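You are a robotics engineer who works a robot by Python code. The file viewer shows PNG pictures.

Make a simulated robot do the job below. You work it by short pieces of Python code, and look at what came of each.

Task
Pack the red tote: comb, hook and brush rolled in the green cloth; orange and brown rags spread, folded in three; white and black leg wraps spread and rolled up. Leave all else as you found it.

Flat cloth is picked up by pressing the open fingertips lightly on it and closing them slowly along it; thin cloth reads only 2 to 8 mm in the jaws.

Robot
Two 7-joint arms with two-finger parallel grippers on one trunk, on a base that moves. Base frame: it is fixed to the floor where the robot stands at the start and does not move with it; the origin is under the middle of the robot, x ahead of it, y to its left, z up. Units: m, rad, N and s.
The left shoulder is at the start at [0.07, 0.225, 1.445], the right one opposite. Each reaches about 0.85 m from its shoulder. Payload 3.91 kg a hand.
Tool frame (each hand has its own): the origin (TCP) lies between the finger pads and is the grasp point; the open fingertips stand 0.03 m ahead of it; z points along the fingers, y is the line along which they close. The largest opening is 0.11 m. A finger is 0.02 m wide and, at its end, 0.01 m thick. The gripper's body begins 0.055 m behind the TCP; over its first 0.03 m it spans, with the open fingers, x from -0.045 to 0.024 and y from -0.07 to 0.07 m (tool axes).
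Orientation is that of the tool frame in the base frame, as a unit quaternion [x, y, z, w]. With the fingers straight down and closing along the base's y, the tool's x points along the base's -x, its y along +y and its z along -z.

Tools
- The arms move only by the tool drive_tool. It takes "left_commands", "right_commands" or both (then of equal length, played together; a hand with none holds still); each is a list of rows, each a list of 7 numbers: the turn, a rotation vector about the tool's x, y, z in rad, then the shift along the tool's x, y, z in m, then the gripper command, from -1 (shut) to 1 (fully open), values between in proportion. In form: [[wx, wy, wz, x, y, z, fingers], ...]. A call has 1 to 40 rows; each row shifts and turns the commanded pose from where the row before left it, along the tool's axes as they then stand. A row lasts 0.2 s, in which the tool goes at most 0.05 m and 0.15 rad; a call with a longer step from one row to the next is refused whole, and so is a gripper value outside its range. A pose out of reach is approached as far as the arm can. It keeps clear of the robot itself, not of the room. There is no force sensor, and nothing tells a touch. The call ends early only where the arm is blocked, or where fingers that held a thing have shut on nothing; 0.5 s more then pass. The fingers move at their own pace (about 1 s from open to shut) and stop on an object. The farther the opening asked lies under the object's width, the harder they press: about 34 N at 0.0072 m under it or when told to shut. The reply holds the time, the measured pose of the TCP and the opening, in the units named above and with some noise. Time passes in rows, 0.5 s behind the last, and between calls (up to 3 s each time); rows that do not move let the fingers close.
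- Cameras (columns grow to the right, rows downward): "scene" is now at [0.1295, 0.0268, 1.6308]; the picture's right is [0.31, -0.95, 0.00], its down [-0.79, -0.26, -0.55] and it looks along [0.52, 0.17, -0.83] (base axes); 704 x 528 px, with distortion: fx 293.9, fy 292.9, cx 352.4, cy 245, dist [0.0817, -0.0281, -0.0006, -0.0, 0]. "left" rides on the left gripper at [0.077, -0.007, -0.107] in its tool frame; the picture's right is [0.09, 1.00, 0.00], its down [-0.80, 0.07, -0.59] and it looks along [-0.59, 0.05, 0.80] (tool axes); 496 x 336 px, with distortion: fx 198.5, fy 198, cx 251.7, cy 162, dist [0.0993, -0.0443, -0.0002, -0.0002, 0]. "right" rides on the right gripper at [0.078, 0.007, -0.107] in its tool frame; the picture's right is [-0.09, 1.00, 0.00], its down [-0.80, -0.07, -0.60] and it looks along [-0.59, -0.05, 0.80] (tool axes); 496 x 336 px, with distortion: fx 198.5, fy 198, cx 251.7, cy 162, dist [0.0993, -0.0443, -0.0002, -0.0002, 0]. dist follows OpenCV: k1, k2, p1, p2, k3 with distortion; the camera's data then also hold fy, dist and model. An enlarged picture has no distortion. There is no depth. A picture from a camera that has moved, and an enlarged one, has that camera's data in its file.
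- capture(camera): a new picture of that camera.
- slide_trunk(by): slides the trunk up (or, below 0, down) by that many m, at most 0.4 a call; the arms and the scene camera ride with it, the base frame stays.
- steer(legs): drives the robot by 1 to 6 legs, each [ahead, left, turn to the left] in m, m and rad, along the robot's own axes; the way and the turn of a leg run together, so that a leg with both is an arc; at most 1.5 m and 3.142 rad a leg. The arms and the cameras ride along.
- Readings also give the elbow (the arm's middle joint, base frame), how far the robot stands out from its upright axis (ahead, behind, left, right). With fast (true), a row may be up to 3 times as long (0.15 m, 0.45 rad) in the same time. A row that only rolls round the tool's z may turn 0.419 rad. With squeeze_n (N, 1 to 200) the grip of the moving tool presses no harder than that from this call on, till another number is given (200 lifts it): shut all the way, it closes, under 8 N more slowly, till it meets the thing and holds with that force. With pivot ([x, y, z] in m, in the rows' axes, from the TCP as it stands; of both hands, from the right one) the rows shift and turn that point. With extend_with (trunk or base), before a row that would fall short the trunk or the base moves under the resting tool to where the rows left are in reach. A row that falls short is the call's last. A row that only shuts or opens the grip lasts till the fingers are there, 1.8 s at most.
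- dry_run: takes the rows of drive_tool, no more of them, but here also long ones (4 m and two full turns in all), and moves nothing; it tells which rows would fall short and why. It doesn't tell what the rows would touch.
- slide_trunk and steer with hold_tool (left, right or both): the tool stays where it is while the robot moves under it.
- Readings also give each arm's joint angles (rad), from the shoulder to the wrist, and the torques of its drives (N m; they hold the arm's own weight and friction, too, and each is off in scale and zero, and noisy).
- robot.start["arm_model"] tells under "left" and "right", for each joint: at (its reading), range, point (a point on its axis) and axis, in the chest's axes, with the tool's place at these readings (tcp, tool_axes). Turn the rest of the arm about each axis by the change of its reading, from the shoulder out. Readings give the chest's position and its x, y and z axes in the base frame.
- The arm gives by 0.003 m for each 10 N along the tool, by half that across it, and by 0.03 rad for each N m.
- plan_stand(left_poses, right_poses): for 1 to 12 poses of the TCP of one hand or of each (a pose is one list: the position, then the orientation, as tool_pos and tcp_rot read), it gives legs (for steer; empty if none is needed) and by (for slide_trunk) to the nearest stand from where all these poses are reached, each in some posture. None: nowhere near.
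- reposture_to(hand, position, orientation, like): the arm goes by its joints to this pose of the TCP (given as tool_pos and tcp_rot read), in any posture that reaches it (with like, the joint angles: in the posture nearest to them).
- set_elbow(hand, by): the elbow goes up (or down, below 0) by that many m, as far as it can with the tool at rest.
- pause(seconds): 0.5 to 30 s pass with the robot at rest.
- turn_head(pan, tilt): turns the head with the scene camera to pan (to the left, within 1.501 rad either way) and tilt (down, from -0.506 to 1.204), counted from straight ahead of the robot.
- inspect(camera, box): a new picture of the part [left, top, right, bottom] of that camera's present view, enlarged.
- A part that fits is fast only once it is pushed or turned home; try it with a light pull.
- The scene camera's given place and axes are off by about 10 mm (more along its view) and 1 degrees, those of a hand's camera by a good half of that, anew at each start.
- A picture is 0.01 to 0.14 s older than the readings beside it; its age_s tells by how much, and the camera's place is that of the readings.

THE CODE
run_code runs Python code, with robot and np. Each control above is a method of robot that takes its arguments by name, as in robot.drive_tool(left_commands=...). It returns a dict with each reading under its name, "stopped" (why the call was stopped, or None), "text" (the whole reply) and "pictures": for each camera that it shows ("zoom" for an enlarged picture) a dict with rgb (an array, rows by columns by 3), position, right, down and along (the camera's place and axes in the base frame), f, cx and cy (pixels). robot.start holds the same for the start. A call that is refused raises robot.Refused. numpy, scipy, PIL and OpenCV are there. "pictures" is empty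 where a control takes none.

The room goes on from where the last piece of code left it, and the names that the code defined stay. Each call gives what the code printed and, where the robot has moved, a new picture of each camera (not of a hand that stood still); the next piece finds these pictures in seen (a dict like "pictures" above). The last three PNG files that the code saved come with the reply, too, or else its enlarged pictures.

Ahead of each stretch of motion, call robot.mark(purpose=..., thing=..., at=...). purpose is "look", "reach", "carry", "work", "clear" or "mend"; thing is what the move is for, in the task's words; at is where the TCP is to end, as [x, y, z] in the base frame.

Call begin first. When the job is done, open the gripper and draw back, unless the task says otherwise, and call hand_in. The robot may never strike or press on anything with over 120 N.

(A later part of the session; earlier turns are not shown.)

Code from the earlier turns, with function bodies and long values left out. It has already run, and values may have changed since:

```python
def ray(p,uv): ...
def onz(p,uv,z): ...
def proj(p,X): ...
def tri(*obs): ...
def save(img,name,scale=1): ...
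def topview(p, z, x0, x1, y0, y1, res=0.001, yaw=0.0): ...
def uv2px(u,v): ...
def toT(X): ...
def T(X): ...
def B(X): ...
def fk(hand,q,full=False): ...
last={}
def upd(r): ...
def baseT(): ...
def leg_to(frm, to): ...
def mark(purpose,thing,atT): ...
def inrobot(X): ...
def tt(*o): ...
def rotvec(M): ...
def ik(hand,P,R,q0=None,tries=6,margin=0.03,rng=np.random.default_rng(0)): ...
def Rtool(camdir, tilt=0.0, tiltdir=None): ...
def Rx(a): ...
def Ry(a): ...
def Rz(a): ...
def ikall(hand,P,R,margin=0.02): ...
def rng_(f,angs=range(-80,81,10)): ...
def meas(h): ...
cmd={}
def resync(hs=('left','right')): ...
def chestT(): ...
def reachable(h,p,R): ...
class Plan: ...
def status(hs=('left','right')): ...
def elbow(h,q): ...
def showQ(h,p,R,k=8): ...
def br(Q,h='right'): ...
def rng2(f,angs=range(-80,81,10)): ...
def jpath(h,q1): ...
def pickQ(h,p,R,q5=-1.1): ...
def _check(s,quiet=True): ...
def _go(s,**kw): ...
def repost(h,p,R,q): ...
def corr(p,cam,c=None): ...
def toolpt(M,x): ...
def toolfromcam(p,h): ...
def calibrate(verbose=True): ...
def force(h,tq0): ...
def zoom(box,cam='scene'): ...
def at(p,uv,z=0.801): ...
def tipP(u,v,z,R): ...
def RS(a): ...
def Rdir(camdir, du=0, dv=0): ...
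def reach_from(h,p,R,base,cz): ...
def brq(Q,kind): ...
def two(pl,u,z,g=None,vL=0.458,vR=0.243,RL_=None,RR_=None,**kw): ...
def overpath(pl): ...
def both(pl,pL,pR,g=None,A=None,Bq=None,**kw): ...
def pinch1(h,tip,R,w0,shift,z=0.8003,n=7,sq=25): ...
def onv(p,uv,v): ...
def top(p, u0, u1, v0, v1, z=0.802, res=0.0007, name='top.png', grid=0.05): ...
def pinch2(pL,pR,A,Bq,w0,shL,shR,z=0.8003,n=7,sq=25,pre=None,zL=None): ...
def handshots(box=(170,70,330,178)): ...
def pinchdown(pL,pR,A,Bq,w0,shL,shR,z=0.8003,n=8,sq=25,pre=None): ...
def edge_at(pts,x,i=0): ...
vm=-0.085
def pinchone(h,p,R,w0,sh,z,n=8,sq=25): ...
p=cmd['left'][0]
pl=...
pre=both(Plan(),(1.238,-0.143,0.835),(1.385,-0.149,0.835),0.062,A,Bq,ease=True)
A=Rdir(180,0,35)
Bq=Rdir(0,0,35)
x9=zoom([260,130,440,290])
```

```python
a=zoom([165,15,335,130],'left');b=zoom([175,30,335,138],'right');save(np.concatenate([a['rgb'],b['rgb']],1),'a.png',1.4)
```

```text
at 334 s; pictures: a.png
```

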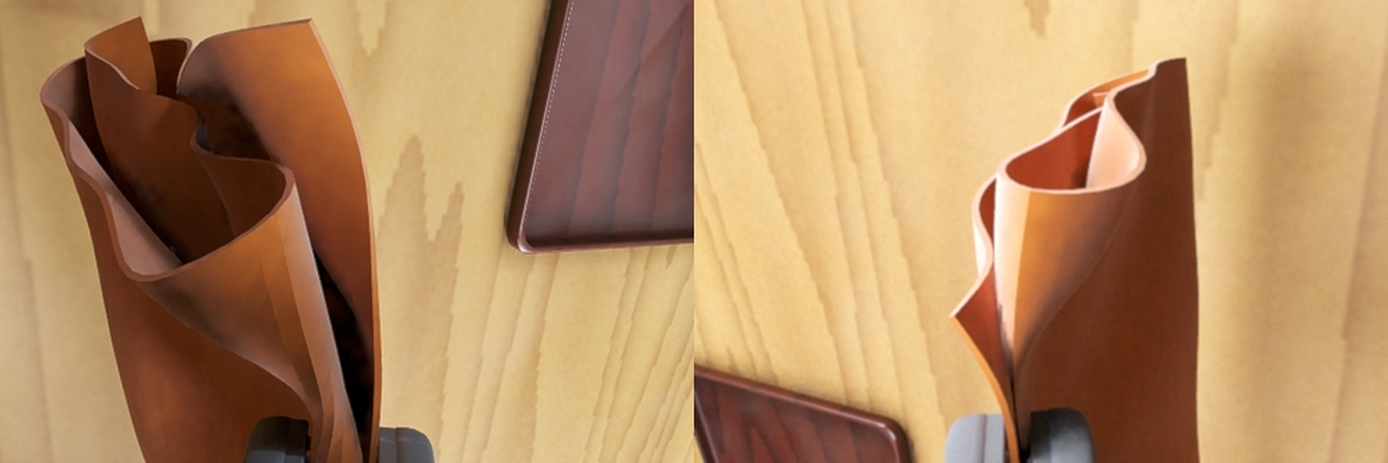

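```python
mark('carry','orange rag',[0.52,0.33,0.86])
r=upd(robot.steer(legs=[leg_to(baseT(),np.array([0.596,-0.462,-1.5*np.pi+2*np.pi]))]));resync();print(r['text'][-150:],baseT(),chestT());status()
x9=zoom([200,60,520,300]);save(x9['rgb'],'a.png')
```

```text
on: [0.6596, -0.2996, 1.3049]
chest axes: [[-0.2336, 0.9723, 0.0034], [-0.9723, -0.2335, -0.0068], [-0.0058, -0.0049, 1.0]]
head pan, tilt: [0.0, 1.1] [ 0.5746 -0.4516  1.55  ] (array([ 0.5627, -0.4563,  1.3049]), array([[ 0.0192, -0.9998, -0.0068],
       [ 0.9998,  0.0193, -0.0033],
       [ 0.0034, -0.0068,  1.    ]]))
left at [0.4895 0.0076 1.0143] err mm [0. 0. 0.] rot err [0. 0. 0.] w 0.0114 q [ 1.77  0.46 -2.    2.1  -1.24 -0.62  1.64]
right at [0.6371 0.0094 1.0149] err mm [0. 0. 0.] rot err [0. 0. 0.] w 0.0031 q [ 1.77  0.43 -2.    2.07 -1.18 -0.61  1.58]
at 338 s; pictures: scene, right, left, a.png
```

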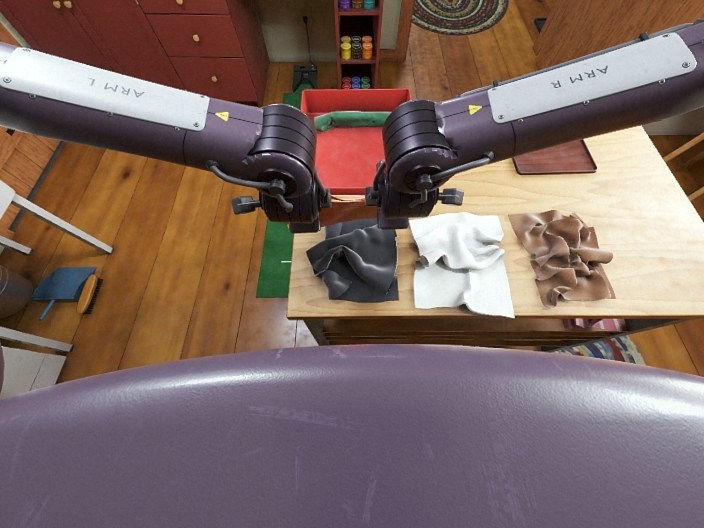

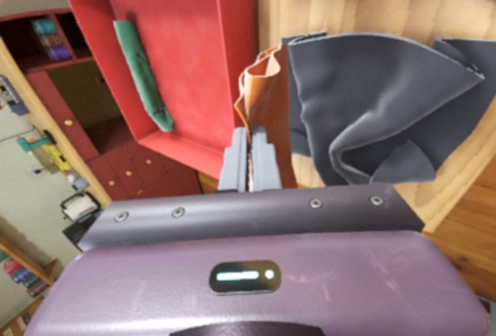

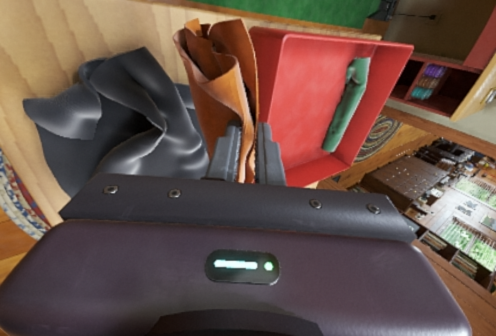

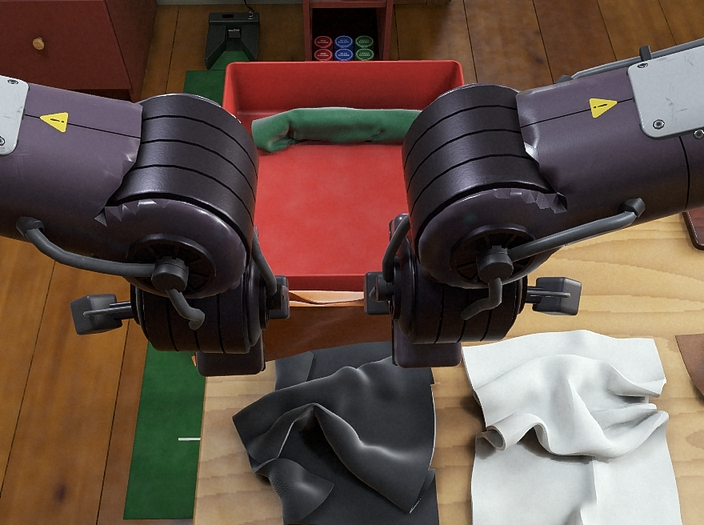

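```python
t1,t2,t3=at(x9,(226,64),.879),at(x9,(462,63),.879),at(x9,(330,279),.879);print(t1,t2,t3,'green',at(x9,(330,144),.806),at(x9,(270,152),.806))
uc=(t1[0]+t2[0])/2;print(uc)
uA,uB=uc-0.074,uc+0.074
def lean2(l): return Rdir(180,0,l),Rdir(0,0,l)
mark('carry','orange rag',[uA,0.31,0.85])
both(Plan(),(uA,0.31,1.02),(uB,0.31,1.02),None,*lean2(58),via={'left':[[uA,0.1,1.06]],'right':[[uB,0.1,1.06]]},v=0.035,ease=True).go()
upd(robot.slide_trunk(by=-0.09));resync();status()
pl=both(Plan(),(uA,0.392,0.912),(uB,0.392,0.912),None,*lean2(66),v=0.02,ease=True).hold(2)
both(pl,(uA,0.365,0.875),(uB,0.365,0.875),None,*lean2(58),v=0.012)
both(pl,(uA,0.325,0.838),(uB,0.325,0.838),None,*lean2(47),v=0.012)
pl.go()
a,b=handshots((110,0,390,190));x9=zoom([250,40,470,205]);save(x9['rgb'],'b.png')
```

```text
[0.4336 0.5177 0.879 ] [0.7665 0.5092 0.879 ] [0.5697 0.1351 0.879 ] green [0.5775 0.437  0.806 ] [0.4904 0.4235 0.806 ]
0.6000491951877664
left at [0.5267 0.2839 1.0357] err mm [ 0.6 -0.6 -0.2] rot err [ 0.    -0.002  0.001] w 0.0112 q [ 1.67  0.17 -2.15  1.18 -0.57 -0.6   0.99]
right at [0.6749 0.2845 1.0361] err mm [ 0.8 -0.1  0.2] rot err [ 0.002 -0.     0.002] w 0.0031 q [ 1.68  0.32 -2.17  1.27 -0.44 -0.56  0.87]
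left at [0.5268 0.2838 0.9469] err mm [0. 0. 0.] rot err [0. 0. 0.] w 0.0112 q [ 1.67  0.17 -2.15  1.18 -0.57 -0.6   0.99]
right at [0.6751 0.2841 0.947 ] err mm [0. 0. 0.] rot err [0. 0. 0.] w 0.0031 q [ 1.69  0.31 -2.18  1.27 -0.44 -0.56  0.88]
left at [0.5254 0.3032 0.8574] err mm [-0.7  0.1 -1.1] rot err [ 0.003 -0.001  0.003] w 0.0112 q [ 1.42  0.05 -2.02  0.77 -0.56 -0.39  0.76]
right at [0.6744 0.3032 0.8577] err mm [ 0.3  0.1 -0.8] rot err [-0.006 -0.001  0.   ] w 0.0031 q [ 1.47  0.16 -2.11  0.86 -0.49 -0.31  0.77]
at 349 s; pictures: scene, right, left, hands.png, b.png
```

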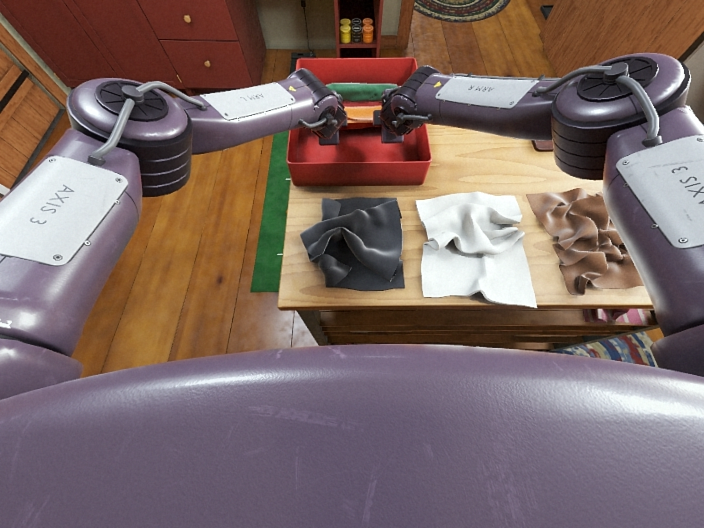

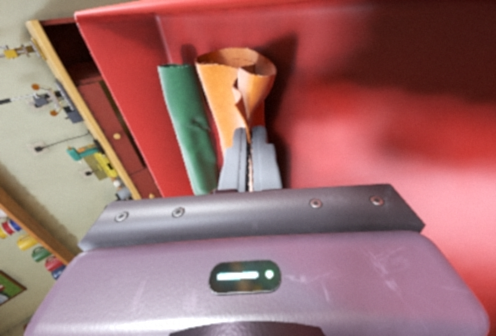

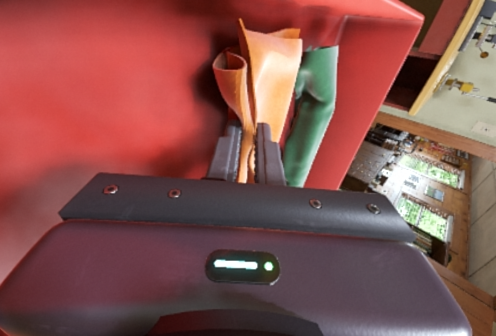

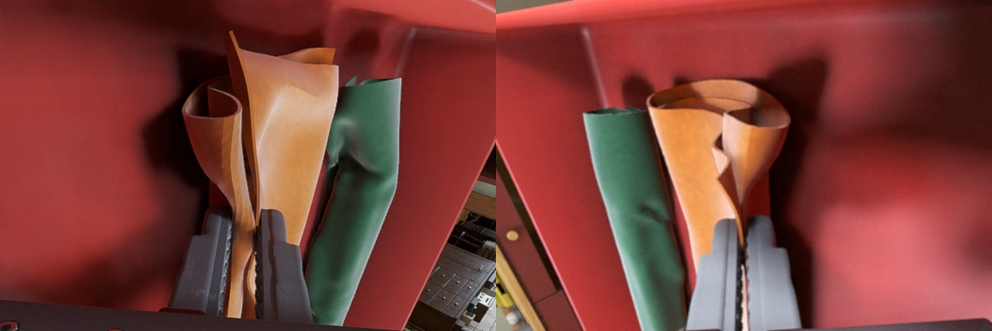

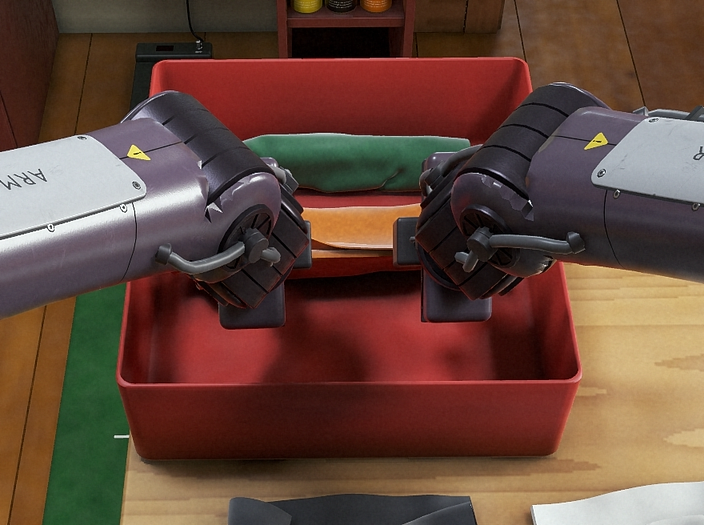

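```python
mark('clear','orange rag',[uA,0.12,0.99])
pl=both(Plan(),(uA,0.316,0.833),(uB,0.316,0.833),None,*lean2(42),v=0.01)
pl.to(L=(None,None,0.036),R=(None,None,0.036)).hold(1)
both(pl,(uA,0.27,0.85),(uB,0.27,0.85),0.04,*lean2(36),v=0.014)
both(pl,(uA-0.04,0.12,0.97),(uB+0.04,0.12,0.97),0.044,*lean2(25),via={'left':[[uA,0.22,0.98]],'right':[[uB,0.22,0.98]]},v=0.03)
pl.go()
a,b=handshots((40,0,456,282));x9=zoom([275,50,445,177]);save(x9['rgb'],'b.png')
```

```text
left at [0.4853 0.1074 0.9961] err mm [-0.8  0.  -1.1] rot err [ 0.001  0.005 -0.001] w 0.0432 q [ 1.82  0.47 -1.82  1.7  -1.28 -0.21  1.23]
right at [0.7138 0.1073 0.9966] err mm [-0.3  0.  -0.6] rot err [-0.001  0.002  0.004] w 0.045 q [ 1.86  0.64 -1.87  1.76 -1.2  -0.18  1.09]
at 353 s; pictures: scene, right, left, hands.png, b.png
```

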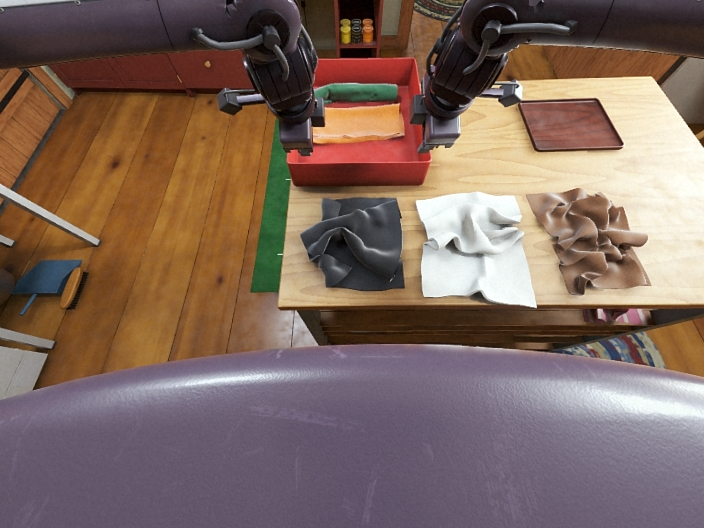

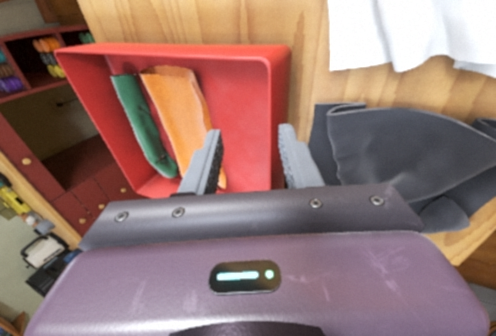

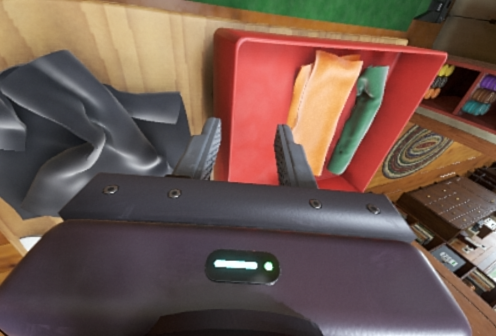

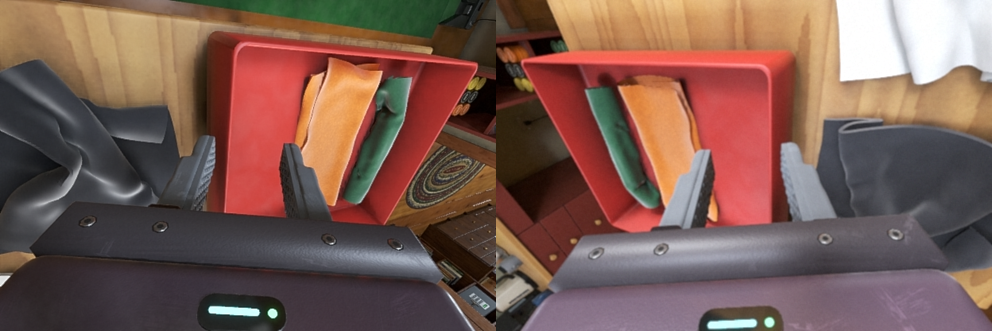

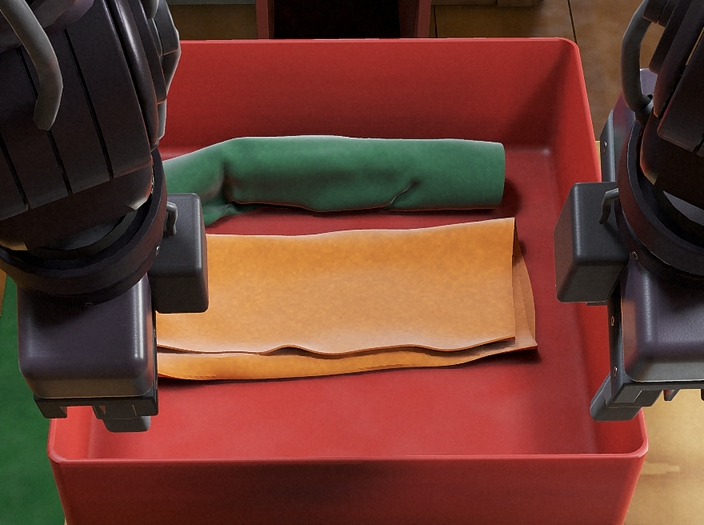

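```python
print('orange',[at(x9,uv,.81) for uv in[(210,236),(514,218),(537,347),(165,378),(350,372)]])
bz=zoom([515,180,665,300]);save(bz['rgb'],'b.png')
mark('reach','brown rag',[1.02,-0.15,0.83])
upd(robot.slide_trunk(by=0.23))
r=upd(robot.steer(legs=[leg_to(baseT(),np.array([1.11,-0.475,np.pi/2]))]));resync();print(baseT(),chestT());status()
x9=zoom([280,215,410,335]);save(x9['rgb'],'a.png')
```

```text
orange [array([0.5084, 0.411 , 0.81  ]), array([0.7218, 0.4229, 0.81  ]), array([0.7238, 0.2968, 0.81  ]), array([0.4806, 0.2766, 0.81  ]), array([0.6002, 0.2782, 0.81  ])]
[ 1.1037 -0.478   1.567 ] (array([ 1.1054, -0.4901,  1.4459]), array([[ 0.0035, -1.    ,  0.0007],
       [ 0.9999,  0.0036, -0.0102],
       [ 0.0102,  0.0008,  0.9999]]))
left at [1.0111 0.0824 1.2269] err mm [0. 0. 0.] rot err [0. 0. 0.] w 0.0432 q [ 1.81  0.49 -1.82  1.67 -1.25 -0.2   1.19]
right at [1.2404 0.0852 1.2265] err mm [0. 0. 0.] rot err [0. 0. 0.] w 0.045 q [ 1.86  0.6  -1.89  1.71 -1.18 -0.16  1.08]
at 360 s; pictures: scene, right, left, b.png, a.png
```

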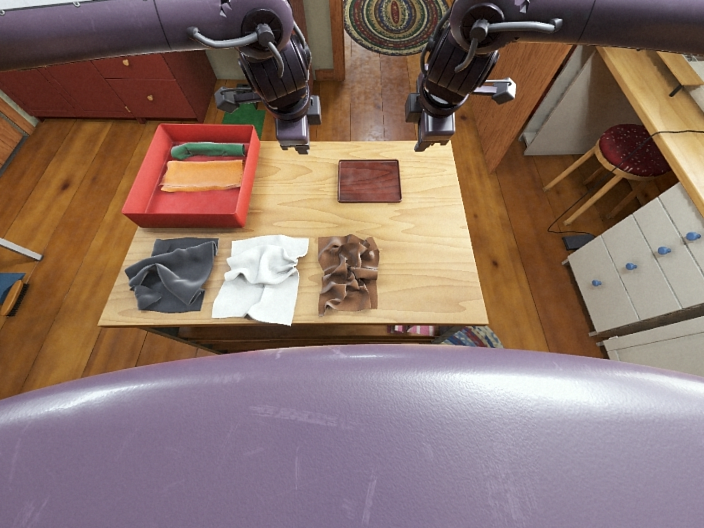

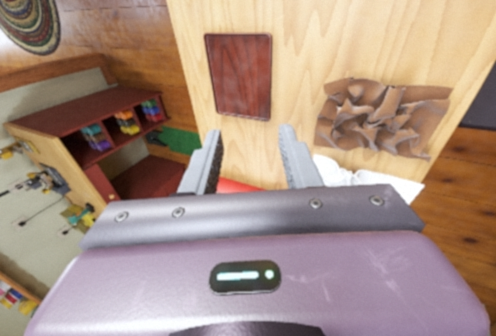

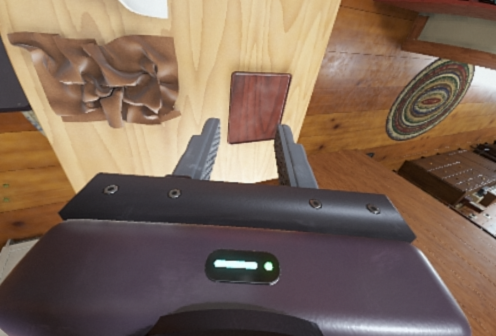

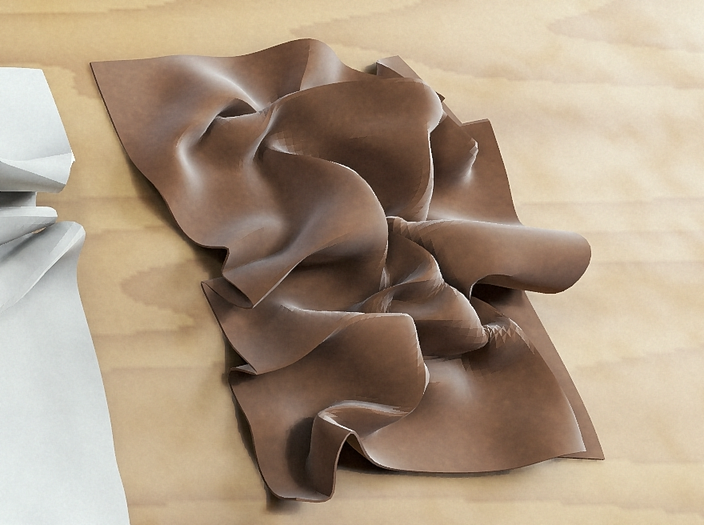

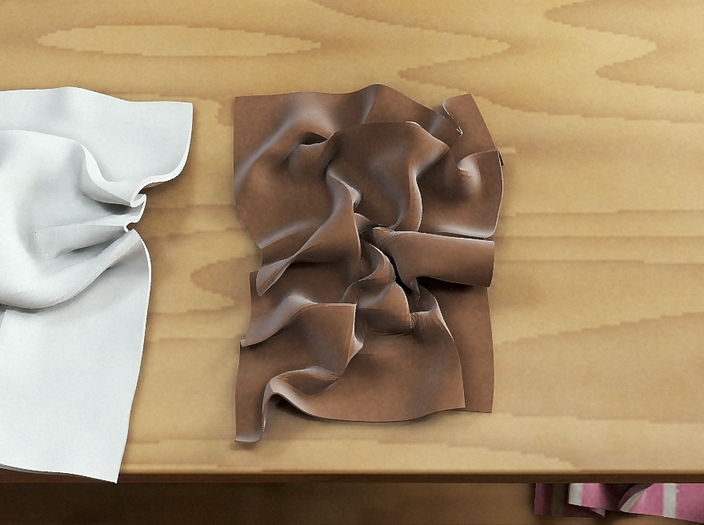

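```python
cR=at(x9,(492,412));cL=at(x9,(234,442),.803);print(cL,cR,at(x9,(235,380)),at(x9,(493,350)),at(x9,(465,408),.808),at(x9,(261,440),.803),'white',at(x9,(122,440)))
RLe=Rdir(180,0,2.5);RRe=Rdir(0,0,2.5)
both(Plan(),(cL[0]+0.004,cL[1]+0.014,0.86),(cR[0]-0.005,cR[1]+0.014,0.86),0.046,RLe,RRe,v=0.045,ease=True).go()
a,b=handshots((130,30,370,193))
```

```text
[ 1.0048 -0.161   0.803 ] [ 1.1707 -0.1441  0.801 ] [ 1.0037 -0.1198  0.801 ] [ 1.1737 -0.1025  0.801 ] [ 1.153  -0.1431  0.808 ] [ 1.022 -0.16   0.803] white [ 0.9327 -0.1579  0.801 ]
left at [ 1.0071 -0.1477  0.8903] err mm [-1.7  0.6  0.3] rot err [-0.001  0.003  0.002] w 0.0463 q [ 1.18  0.41 -2.15  1.62 -0.84 -0.43  1.18]
right at [ 1.1638 -0.13    0.8907] err mm [-1.9  1.4  0.7] rot err [ 0.001 -0.002  0.002] w 0.045 q [ 1.19  0.27 -2.14  1.51 -0.87 -0.36  1.23]
at 364 s; pictures: scene, right, left, hands.png
```

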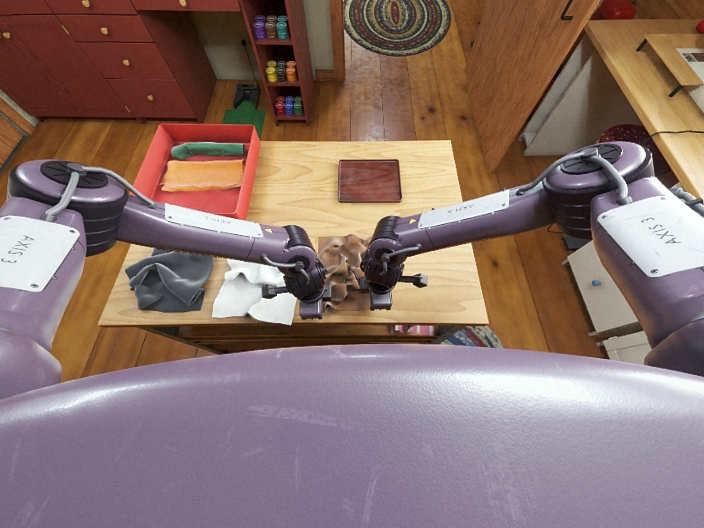

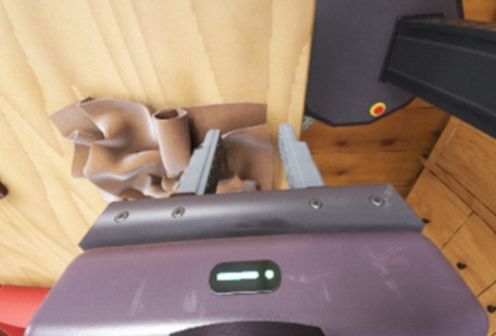

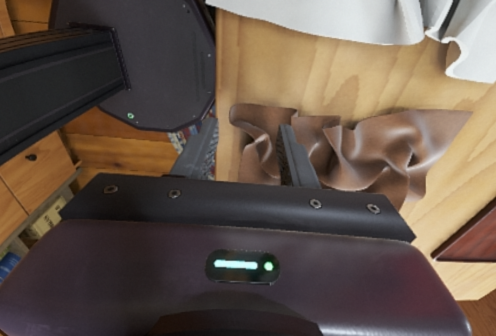

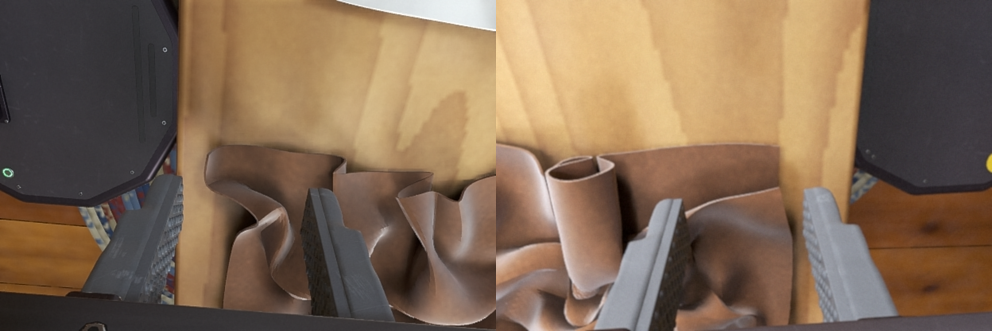

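```python
resync()
cL=at(a,(208,155),.803);sL=at(a,(270,149),.802);cR=at(b,(283,147),.802);sR=at(b,(215,145),.802);print(cL,sL,cR,sR,at(b,(283,186),.808))
pL=np.array([sL[0]+0.005,cL[1]+0.014]);pR=np.array([sR[0]-0.005,cR[1]+0.014])
mark('work','brown rag',[*pL,0.83])
pl=both(Plan(),(*pL,0.82),(*pR,0.82),0.046,v=0.016)
both(pl,(*pL,0.8002),(*pR,0.8002),None,v=0.008).hold(1)
pL=pL+[-0.028,0];pR=pR+[0.042,0]
both(pl,(*pL,0.8002),(*pR,0.8002),None,v=0.009).go()
a,b=handshots((150,50,350,186))
```

```text
[ 1.0109 -0.1621  0.803 ] [ 1.0057 -0.1314  0.802 ] [ 1.1698 -0.1436  0.802 ] [ 1.1731 -0.1101  0.802 ] [ 1.1517 -0.1429  0.808 ]
left at [ 0.9826 -0.1497  0.8316] err mm [-0.1 -0.4  1.4] rot err [-0.005 -0.009 -0.002] w 0.046 q [ 1.04  0.42 -2.16  1.45 -0.69 -0.41  1.  ]
right at [ 1.2062 -0.1319  0.8313] err mm [-3.8 -1.   1.1] rot err [-0.005  0.009 -0.004] w 0.045 q [ 1.06  0.33 -2.17  1.37 -0.71 -0.35  1.03]
at 367 s; pictures: scene, right, left, hands.png
```

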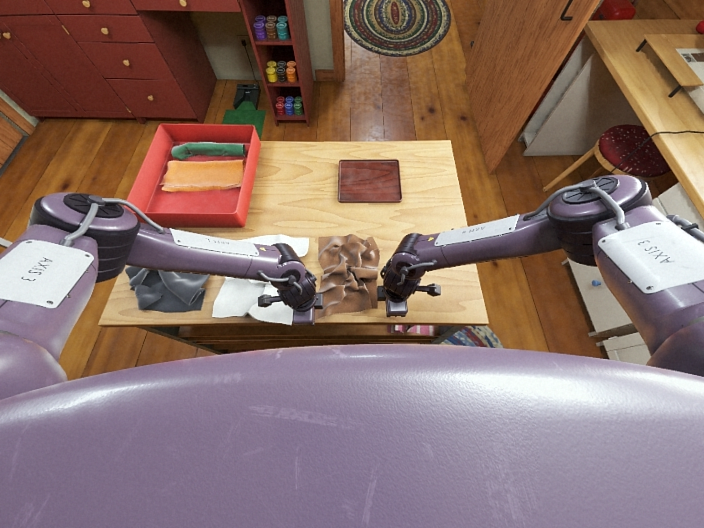

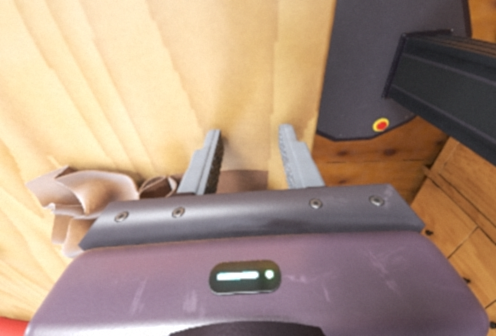

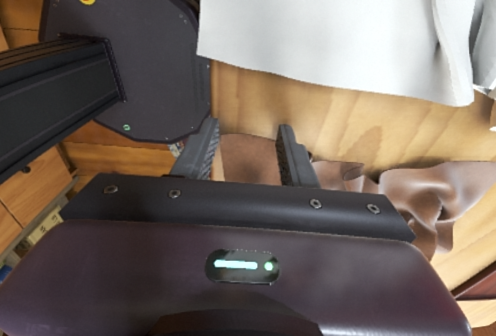

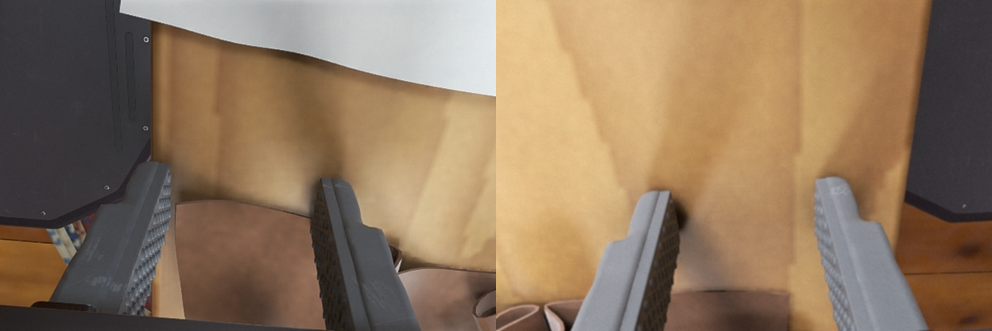

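```python
cL2=at(a,(176,203),.803);sL2=at(a,(300,214),.802);print(cL2,sL2,at(a,(182,280),.803))
mark('work','brown rag',[1.0,-0.148,0.83])
A=Rdir(180,0,1.2);B0=Rdir(0,0,0);Bq=Rdir(0,0,1.2)
pL2=np.array([sL2[0]+0.010,cL2[1]+0.016]);pR2=np.array([sR[0]-0.007,cR[1]+0.014])
pl=both(Plan(),(*pL,0.812),(*pR,0.815),None,v=0.012)
both(pl,(*pL2,0.815),(*pR2,0.818),None,A,B0,v=0.02)
both(pl,(*pL2,0.8001),(*pR2,0.8002),None,v=0.008).hold(1)
pR2=pR2+[0.04,0]
both(pl,(*pL2,0.8001),(*pR2,0.8002),None,v=0.009).go()
a,b=handshots((150,50,350,186))
```

```text
[ 0.9849 -0.1692  0.803 ] [ 0.9866 -0.1287  0.802 ] [ 1.0162 -0.1671  0.803 ]
left at [ 0.996  -0.1541  0.8313] err mm [-0.5 -0.3  1.2] rot err [ 0.007 -0.006 -0.002] w 0.046 q [ 1.02  0.39 -2.13  1.43 -0.72 -0.41  1.02]
right at [ 1.2043 -0.1303  0.8314] err mm [-1.8 -0.7  1.2] rot err [0.007 0.007 0.002] w 0.045 q [ 1.05  0.32 -2.15  1.34 -0.74 -0.31  1.02]
at 370 s; pictures: scene, left, hands.png
```

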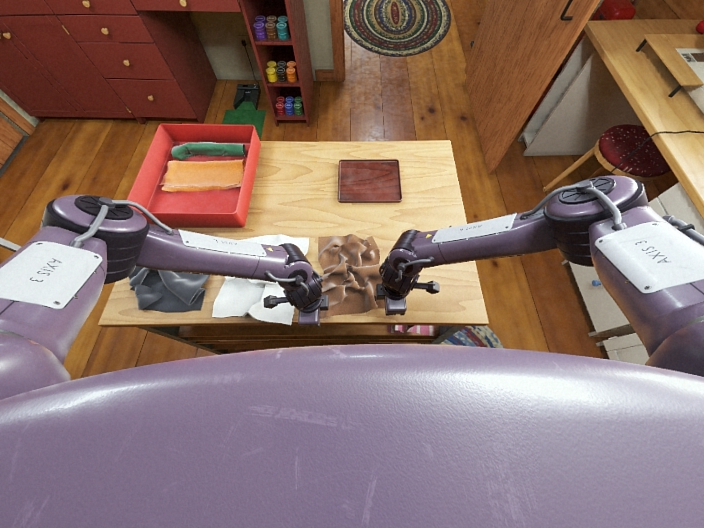

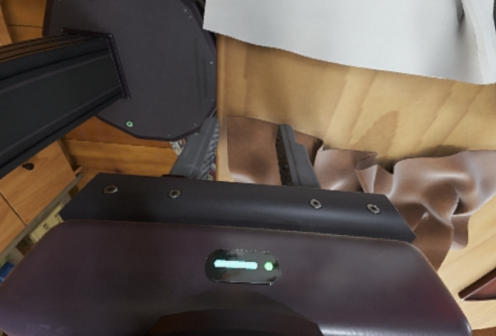

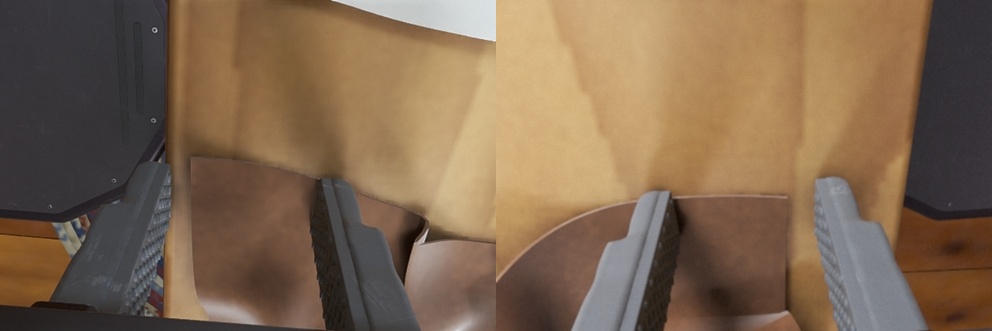

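```python
pl=both(Plan(),(*(pL2+[0,0.002]),0.7998),(*(pR2+[-0.002,0.002]),0.7998),0.042,A,Bq,n=1)
both(pl,(*(pL2+[0,0.014]),0.7998),(*(pR2+[-0.002,0.014]),0.7998),0.0,n=8).hold(3).go(squeeze_n=25)
a,b=handshots()
```

```text
left at [ 0.9959 -0.1404  0.8318] err mm [-0.7 -0.5  2. ] rot err [ 0.003 -0.005 -0.   ] w 0.0029 q [ 1.03  0.38 -2.12  1.39 -0.73 -0.38  1.  ]
right at [ 1.2039 -0.1175  0.8314] err mm [-0.2 -1.2  1.6] rot err [-0.004  0.004 -0.004] w 0.0026 q [ 1.05  0.3  -2.14  1.3  -0.75 -0.3   1.01]
at 373 s; pictures: scene, right, left, hands.png
```

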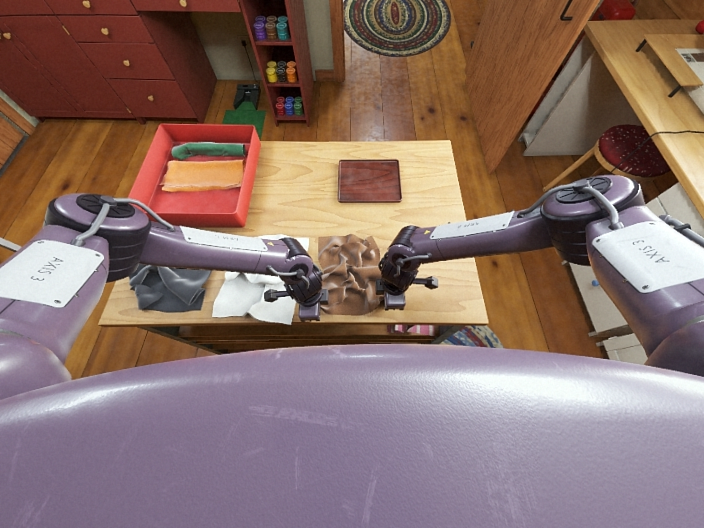

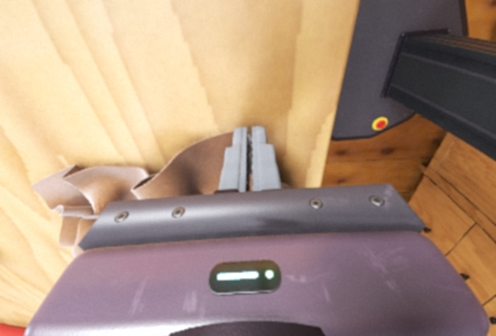

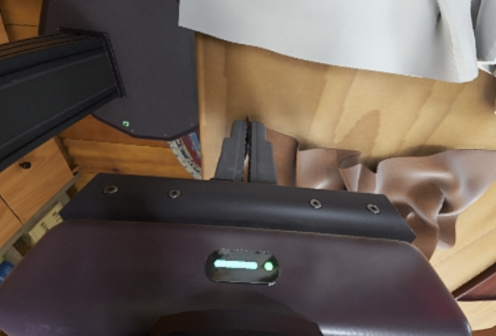

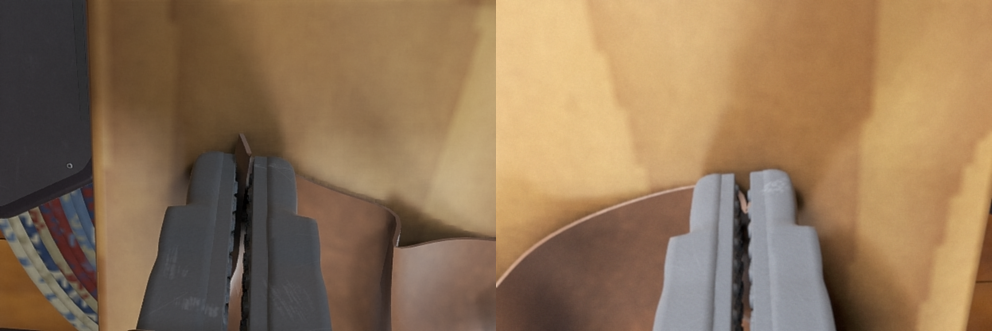

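```python
mark('work','brown rag',[1.006,0.15,1.2])
pl=both(Plan(),(1.0,-0.125,0.87),(1.222,-0.12,0.87),v=0.02)
both(pl,(1.006,0.19,1.18),(1.243,0.19,1.18),None,*lean2(28),via={'left':[[1.005,-0.07,1.12]],'right':[[1.24,-0.07,1.12]]},v=0.035,ease=True)
pl.go()
x9=zoom([270,70,460,240]);save(x9['rgb'],'a.png')
```

```text
left at [1.0055 0.1746 1.2068] err mm [-0.5 -1.3  0.3] rot err [ 0.004 -0.    -0.007] w 0.0026 q [ 1.7   0.38 -1.8   1.28 -1.12 -0.22  0.89]
right at [1.2443 0.1754 1.2059] err mm [ 1.3 -0.5 -0.6] rot err [ 0.     0.004 -0.006] w 0.0023 q [ 1.75  0.45 -1.9   1.33 -1.06 -0.15  0.89]
at 378 s; pictures: scene, right, left, a.png
```

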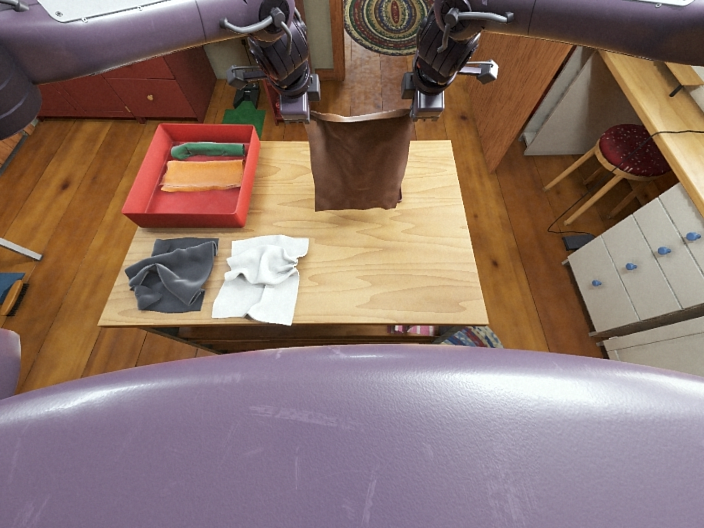

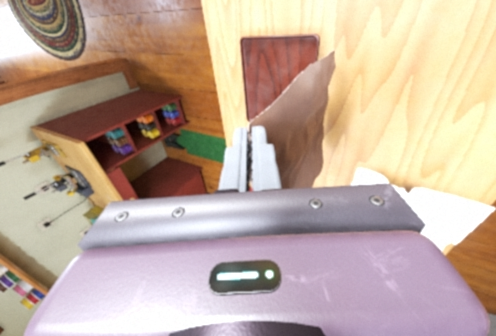

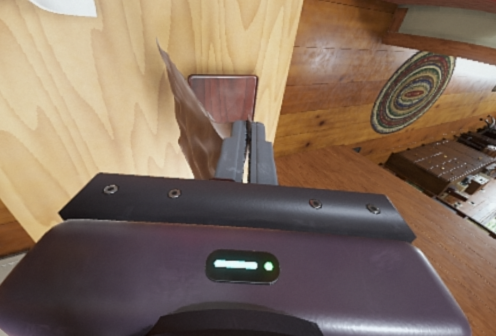

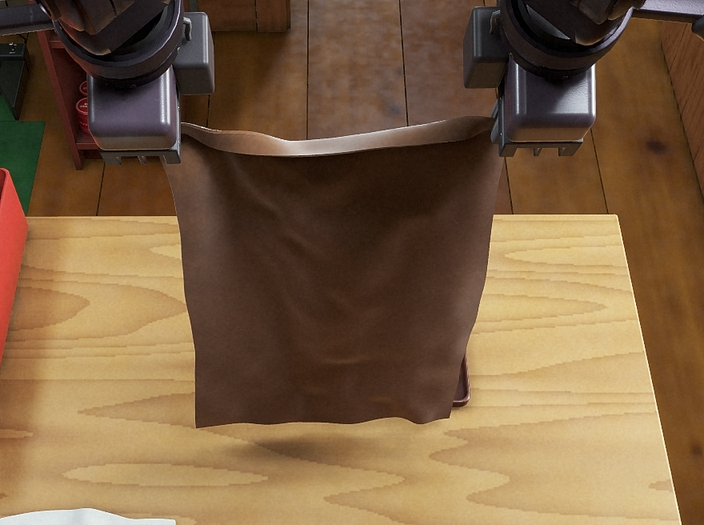

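```python
uA,uB=1.002,1.248
mark('work','brown rag',[uA,-0.14,0.85])
pl=both(Plan(),(uA,0.215,1.155),(uB,0.215,1.155),None,*lean2(30),v=0.012,ease=True).hold(2)
both(pl,(uA,0.165,1.115),(uB,0.165,1.115),None,*lean2(28),v=0.02)
both(pl,(uA,-0.11,0.845),(uB,-0.11,0.845),None,*lean2(6),v=0.03)
both(pl,(uA,-0.14,0.824),(uB,-0.14,0.824),None,*lean2(2),v=0.015)
pl.go()
x9=zoom([280,185,440,335]);save(x9['rgb'],'a.png')
```

```text
left at [ 1.0021 -0.1413  0.8546] err mm [ 0.1 -0.3  0.6] rot err [ 0.007 -0.001 -0.002] w 0.0026 q [ 1.07  0.4  -2.1   1.49 -0.78 -0.43  1.04]
right at [ 1.2484 -0.142   0.854 ] err mm [ 0.4 -0.9  0. ] rot err [ 0.004  0.003 -0.004] w 0.0023 q [ 1.11  0.49 -2.18  1.53 -0.71 -0.39  1.  ]
at 384 s; pictures: scene, right, left, a.png
```

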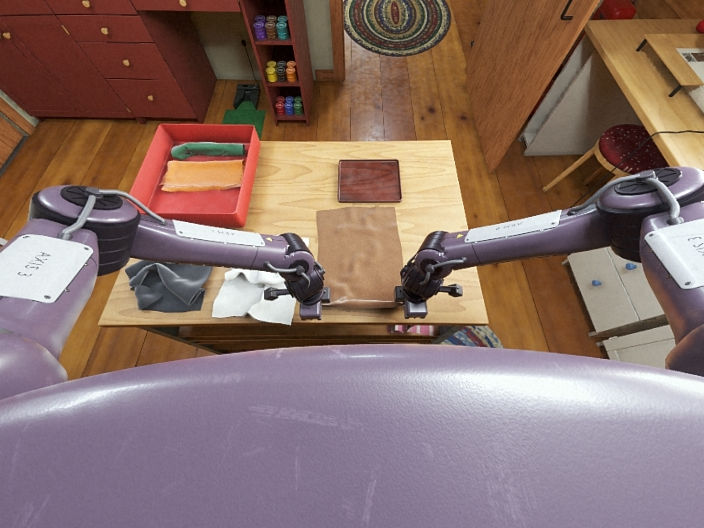

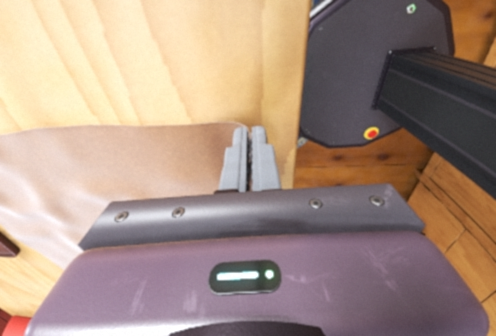

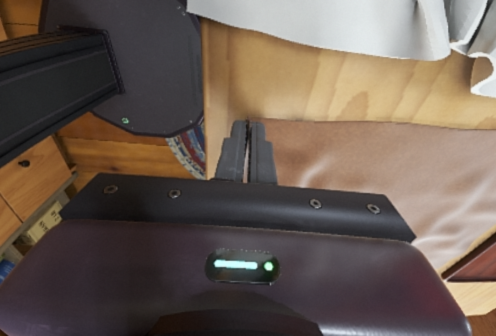

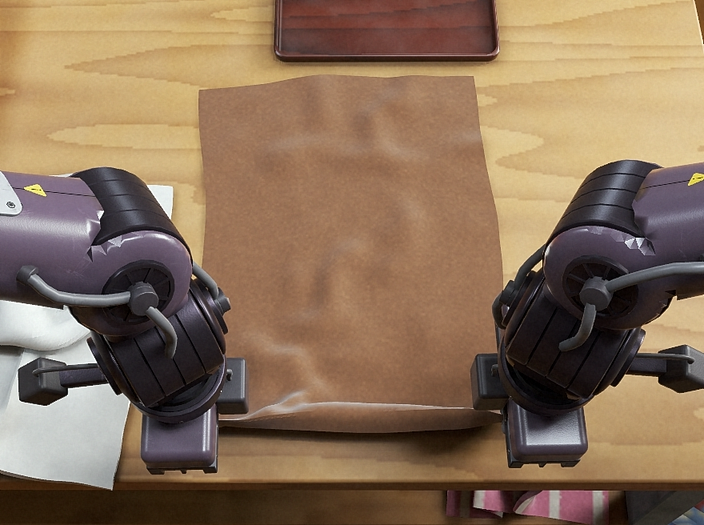

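```python
mark('clear','brown rag',[uA,-0.15,0.88])
pl=Plan().to(L=(None,None,0.05),R=(None,None,0.05))
both(pl,(uA+0.005,-0.15,0.852),(uB-0.005,-0.15,0.852),0.046,*lean2(1.2),v=0.014).go()
upd(robot.slide_trunk(by=-0.12,hold_tool='both'));resync()
x9=zoom([250,160,460,328]);top(x9,0.92,1.33,-0.22,0.25);a,b=handshots((130,30,370,193))
```

```text
left at [ 1.0069 -0.1505  0.8825] err mm [-0.1  0.2  0.5] rot err [ 0.001 -0.003 -0.002] w 0.046 q [ 1.12  0.43 -2.09  1.59 -0.85 -0.44  1.12]
right at [ 1.2436 -0.1508  0.8815] err mm [ 0.6 -0.1 -0.5] rot err [ 0.001 -0.003 -0.004] w 0.0458 q [ 1.15  0.52 -2.14  1.64 -0.8  -0.42  1.06]
at 388 s; pictures: scene, right, left, top.png, hands.png
```

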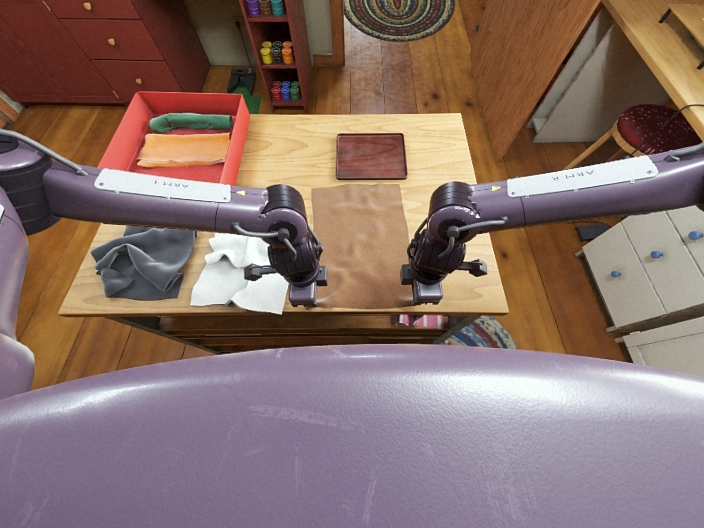

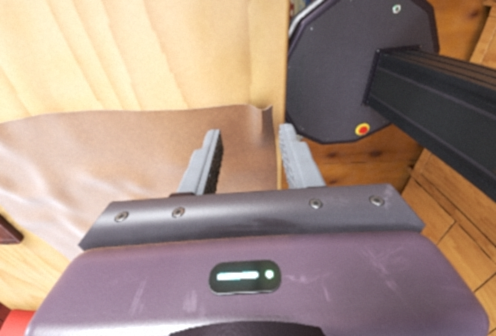

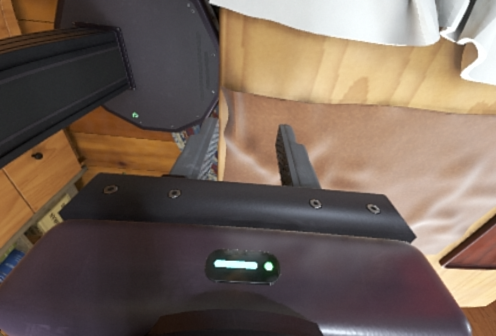

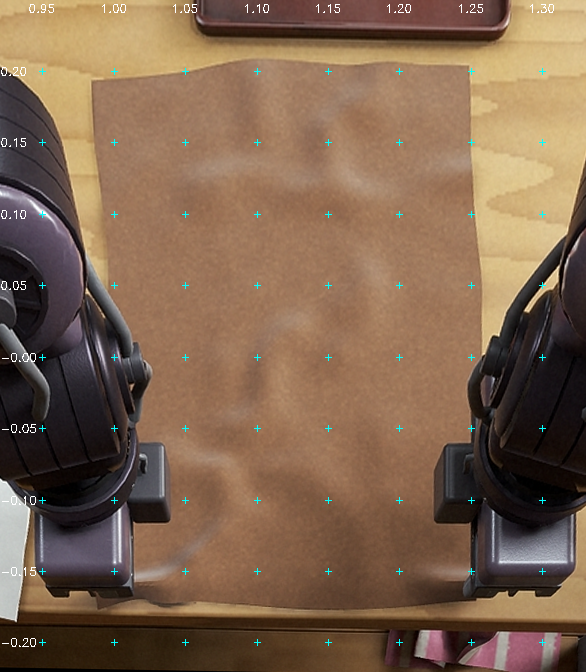

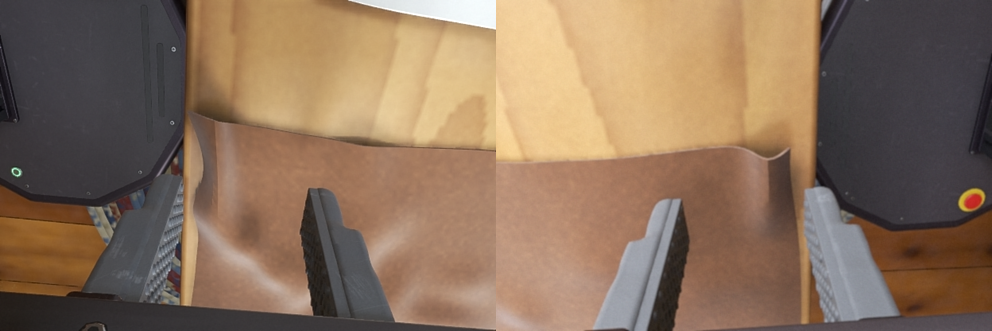

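```python
eL=[at(a,uv,.803) for uv in[(192,113),(202,165),(196,220),(196,290)]];eR=[at(b,uv,.803) for uv in[(294,150),(290,185),(300,245),(304,300)]];print(eL,eR)
uA,uB=1.014,1.232
vL=edge_at(eL,uA);vR=edge_at(eR,uB);print(vL,vR)
vL=min(vL,-0.171);vR=min(vR,-0.171)
A,Bq=lean2(1.2)
mark('reach','brown rag',[uA,vL+0.016,0.83])
pre=both(Plan(),(uA,vL+0.016,0.82),(uB,vR+0.016,0.82),0.044,A,Bq,v=0.016)
pinchdown((uA,vL+0.016),(uB,vR+0.016),A,Bq,0.044,(0,0.013),(0,0.013),z=0.7999,pre=pre)
assert min(last['left_width'],last['right_width'])>0.0012
mark('work','brown rag',[uA,-0.165,1.0])
both(Plan(),(uA,-0.163,0.972),(uB,-0.163,0.972),None,*lean2(9),via={'left':[[uA,-0.165,0.88]],'right':[[uB,-0.165,0.88]]},v=0.025,ease=True).go()
x9=zoom([250,160,460,328]);top(x9,0.92,1.33,-0.22,0.2);
```

```text
[array([ 0.989 , -0.1737,  0.803 ]), array([ 1.0134, -0.1687,  0.803 ]), array([ 1.0446, -0.1712,  0.803 ]), array([ 1.0934, -0.1707,  0.803 ])] [array([ 1.2511, -0.1713,  0.803 ]), array([ 1.2334, -0.1689,  0.803 ]), array([ 1.1973, -0.1732,  0.803 ]), array([ 1.1573, -0.1749,  0.803 ])]
-0.1687241175466194 -0.1690566075099674
left at [ 1.0146 -0.1431  0.8341] err mm [ 0.6 -0.4  4.2] rot err [ 0.003 -0.005 -0.   ] w 0.0039 q [ 1.23  0.49 -1.99  1.78 -1.04 -0.42  1.25]
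right at [ 1.2309 -0.1432  0.8316] err mm [-1.1 -0.6  1.7] rot err [0.001 0.001 0.006] w 0.0026 q [ 1.29  0.56 -2.09  1.82 -0.96 -0.39  1.19]
left at [ 1.0134 -0.1688  1.001 ] err mm [-0.6 -1.1 -0.6] rot err [ 0.    -0.     0.002] w 0.0026 q [ 1.74  0.5  -2.    2.31 -1.24 -0.26  1.77]
right at [ 1.2328 -0.1687  1.0014] err mm [ 0.8 -1.  -0.2] rot err [-0.001  0.004 -0.001] w 0.0026 q [ 1.72  0.67 -2.    2.36 -1.25 -0.3   1.64]
at 395 s; pictures: scene, right, left, top.png
```

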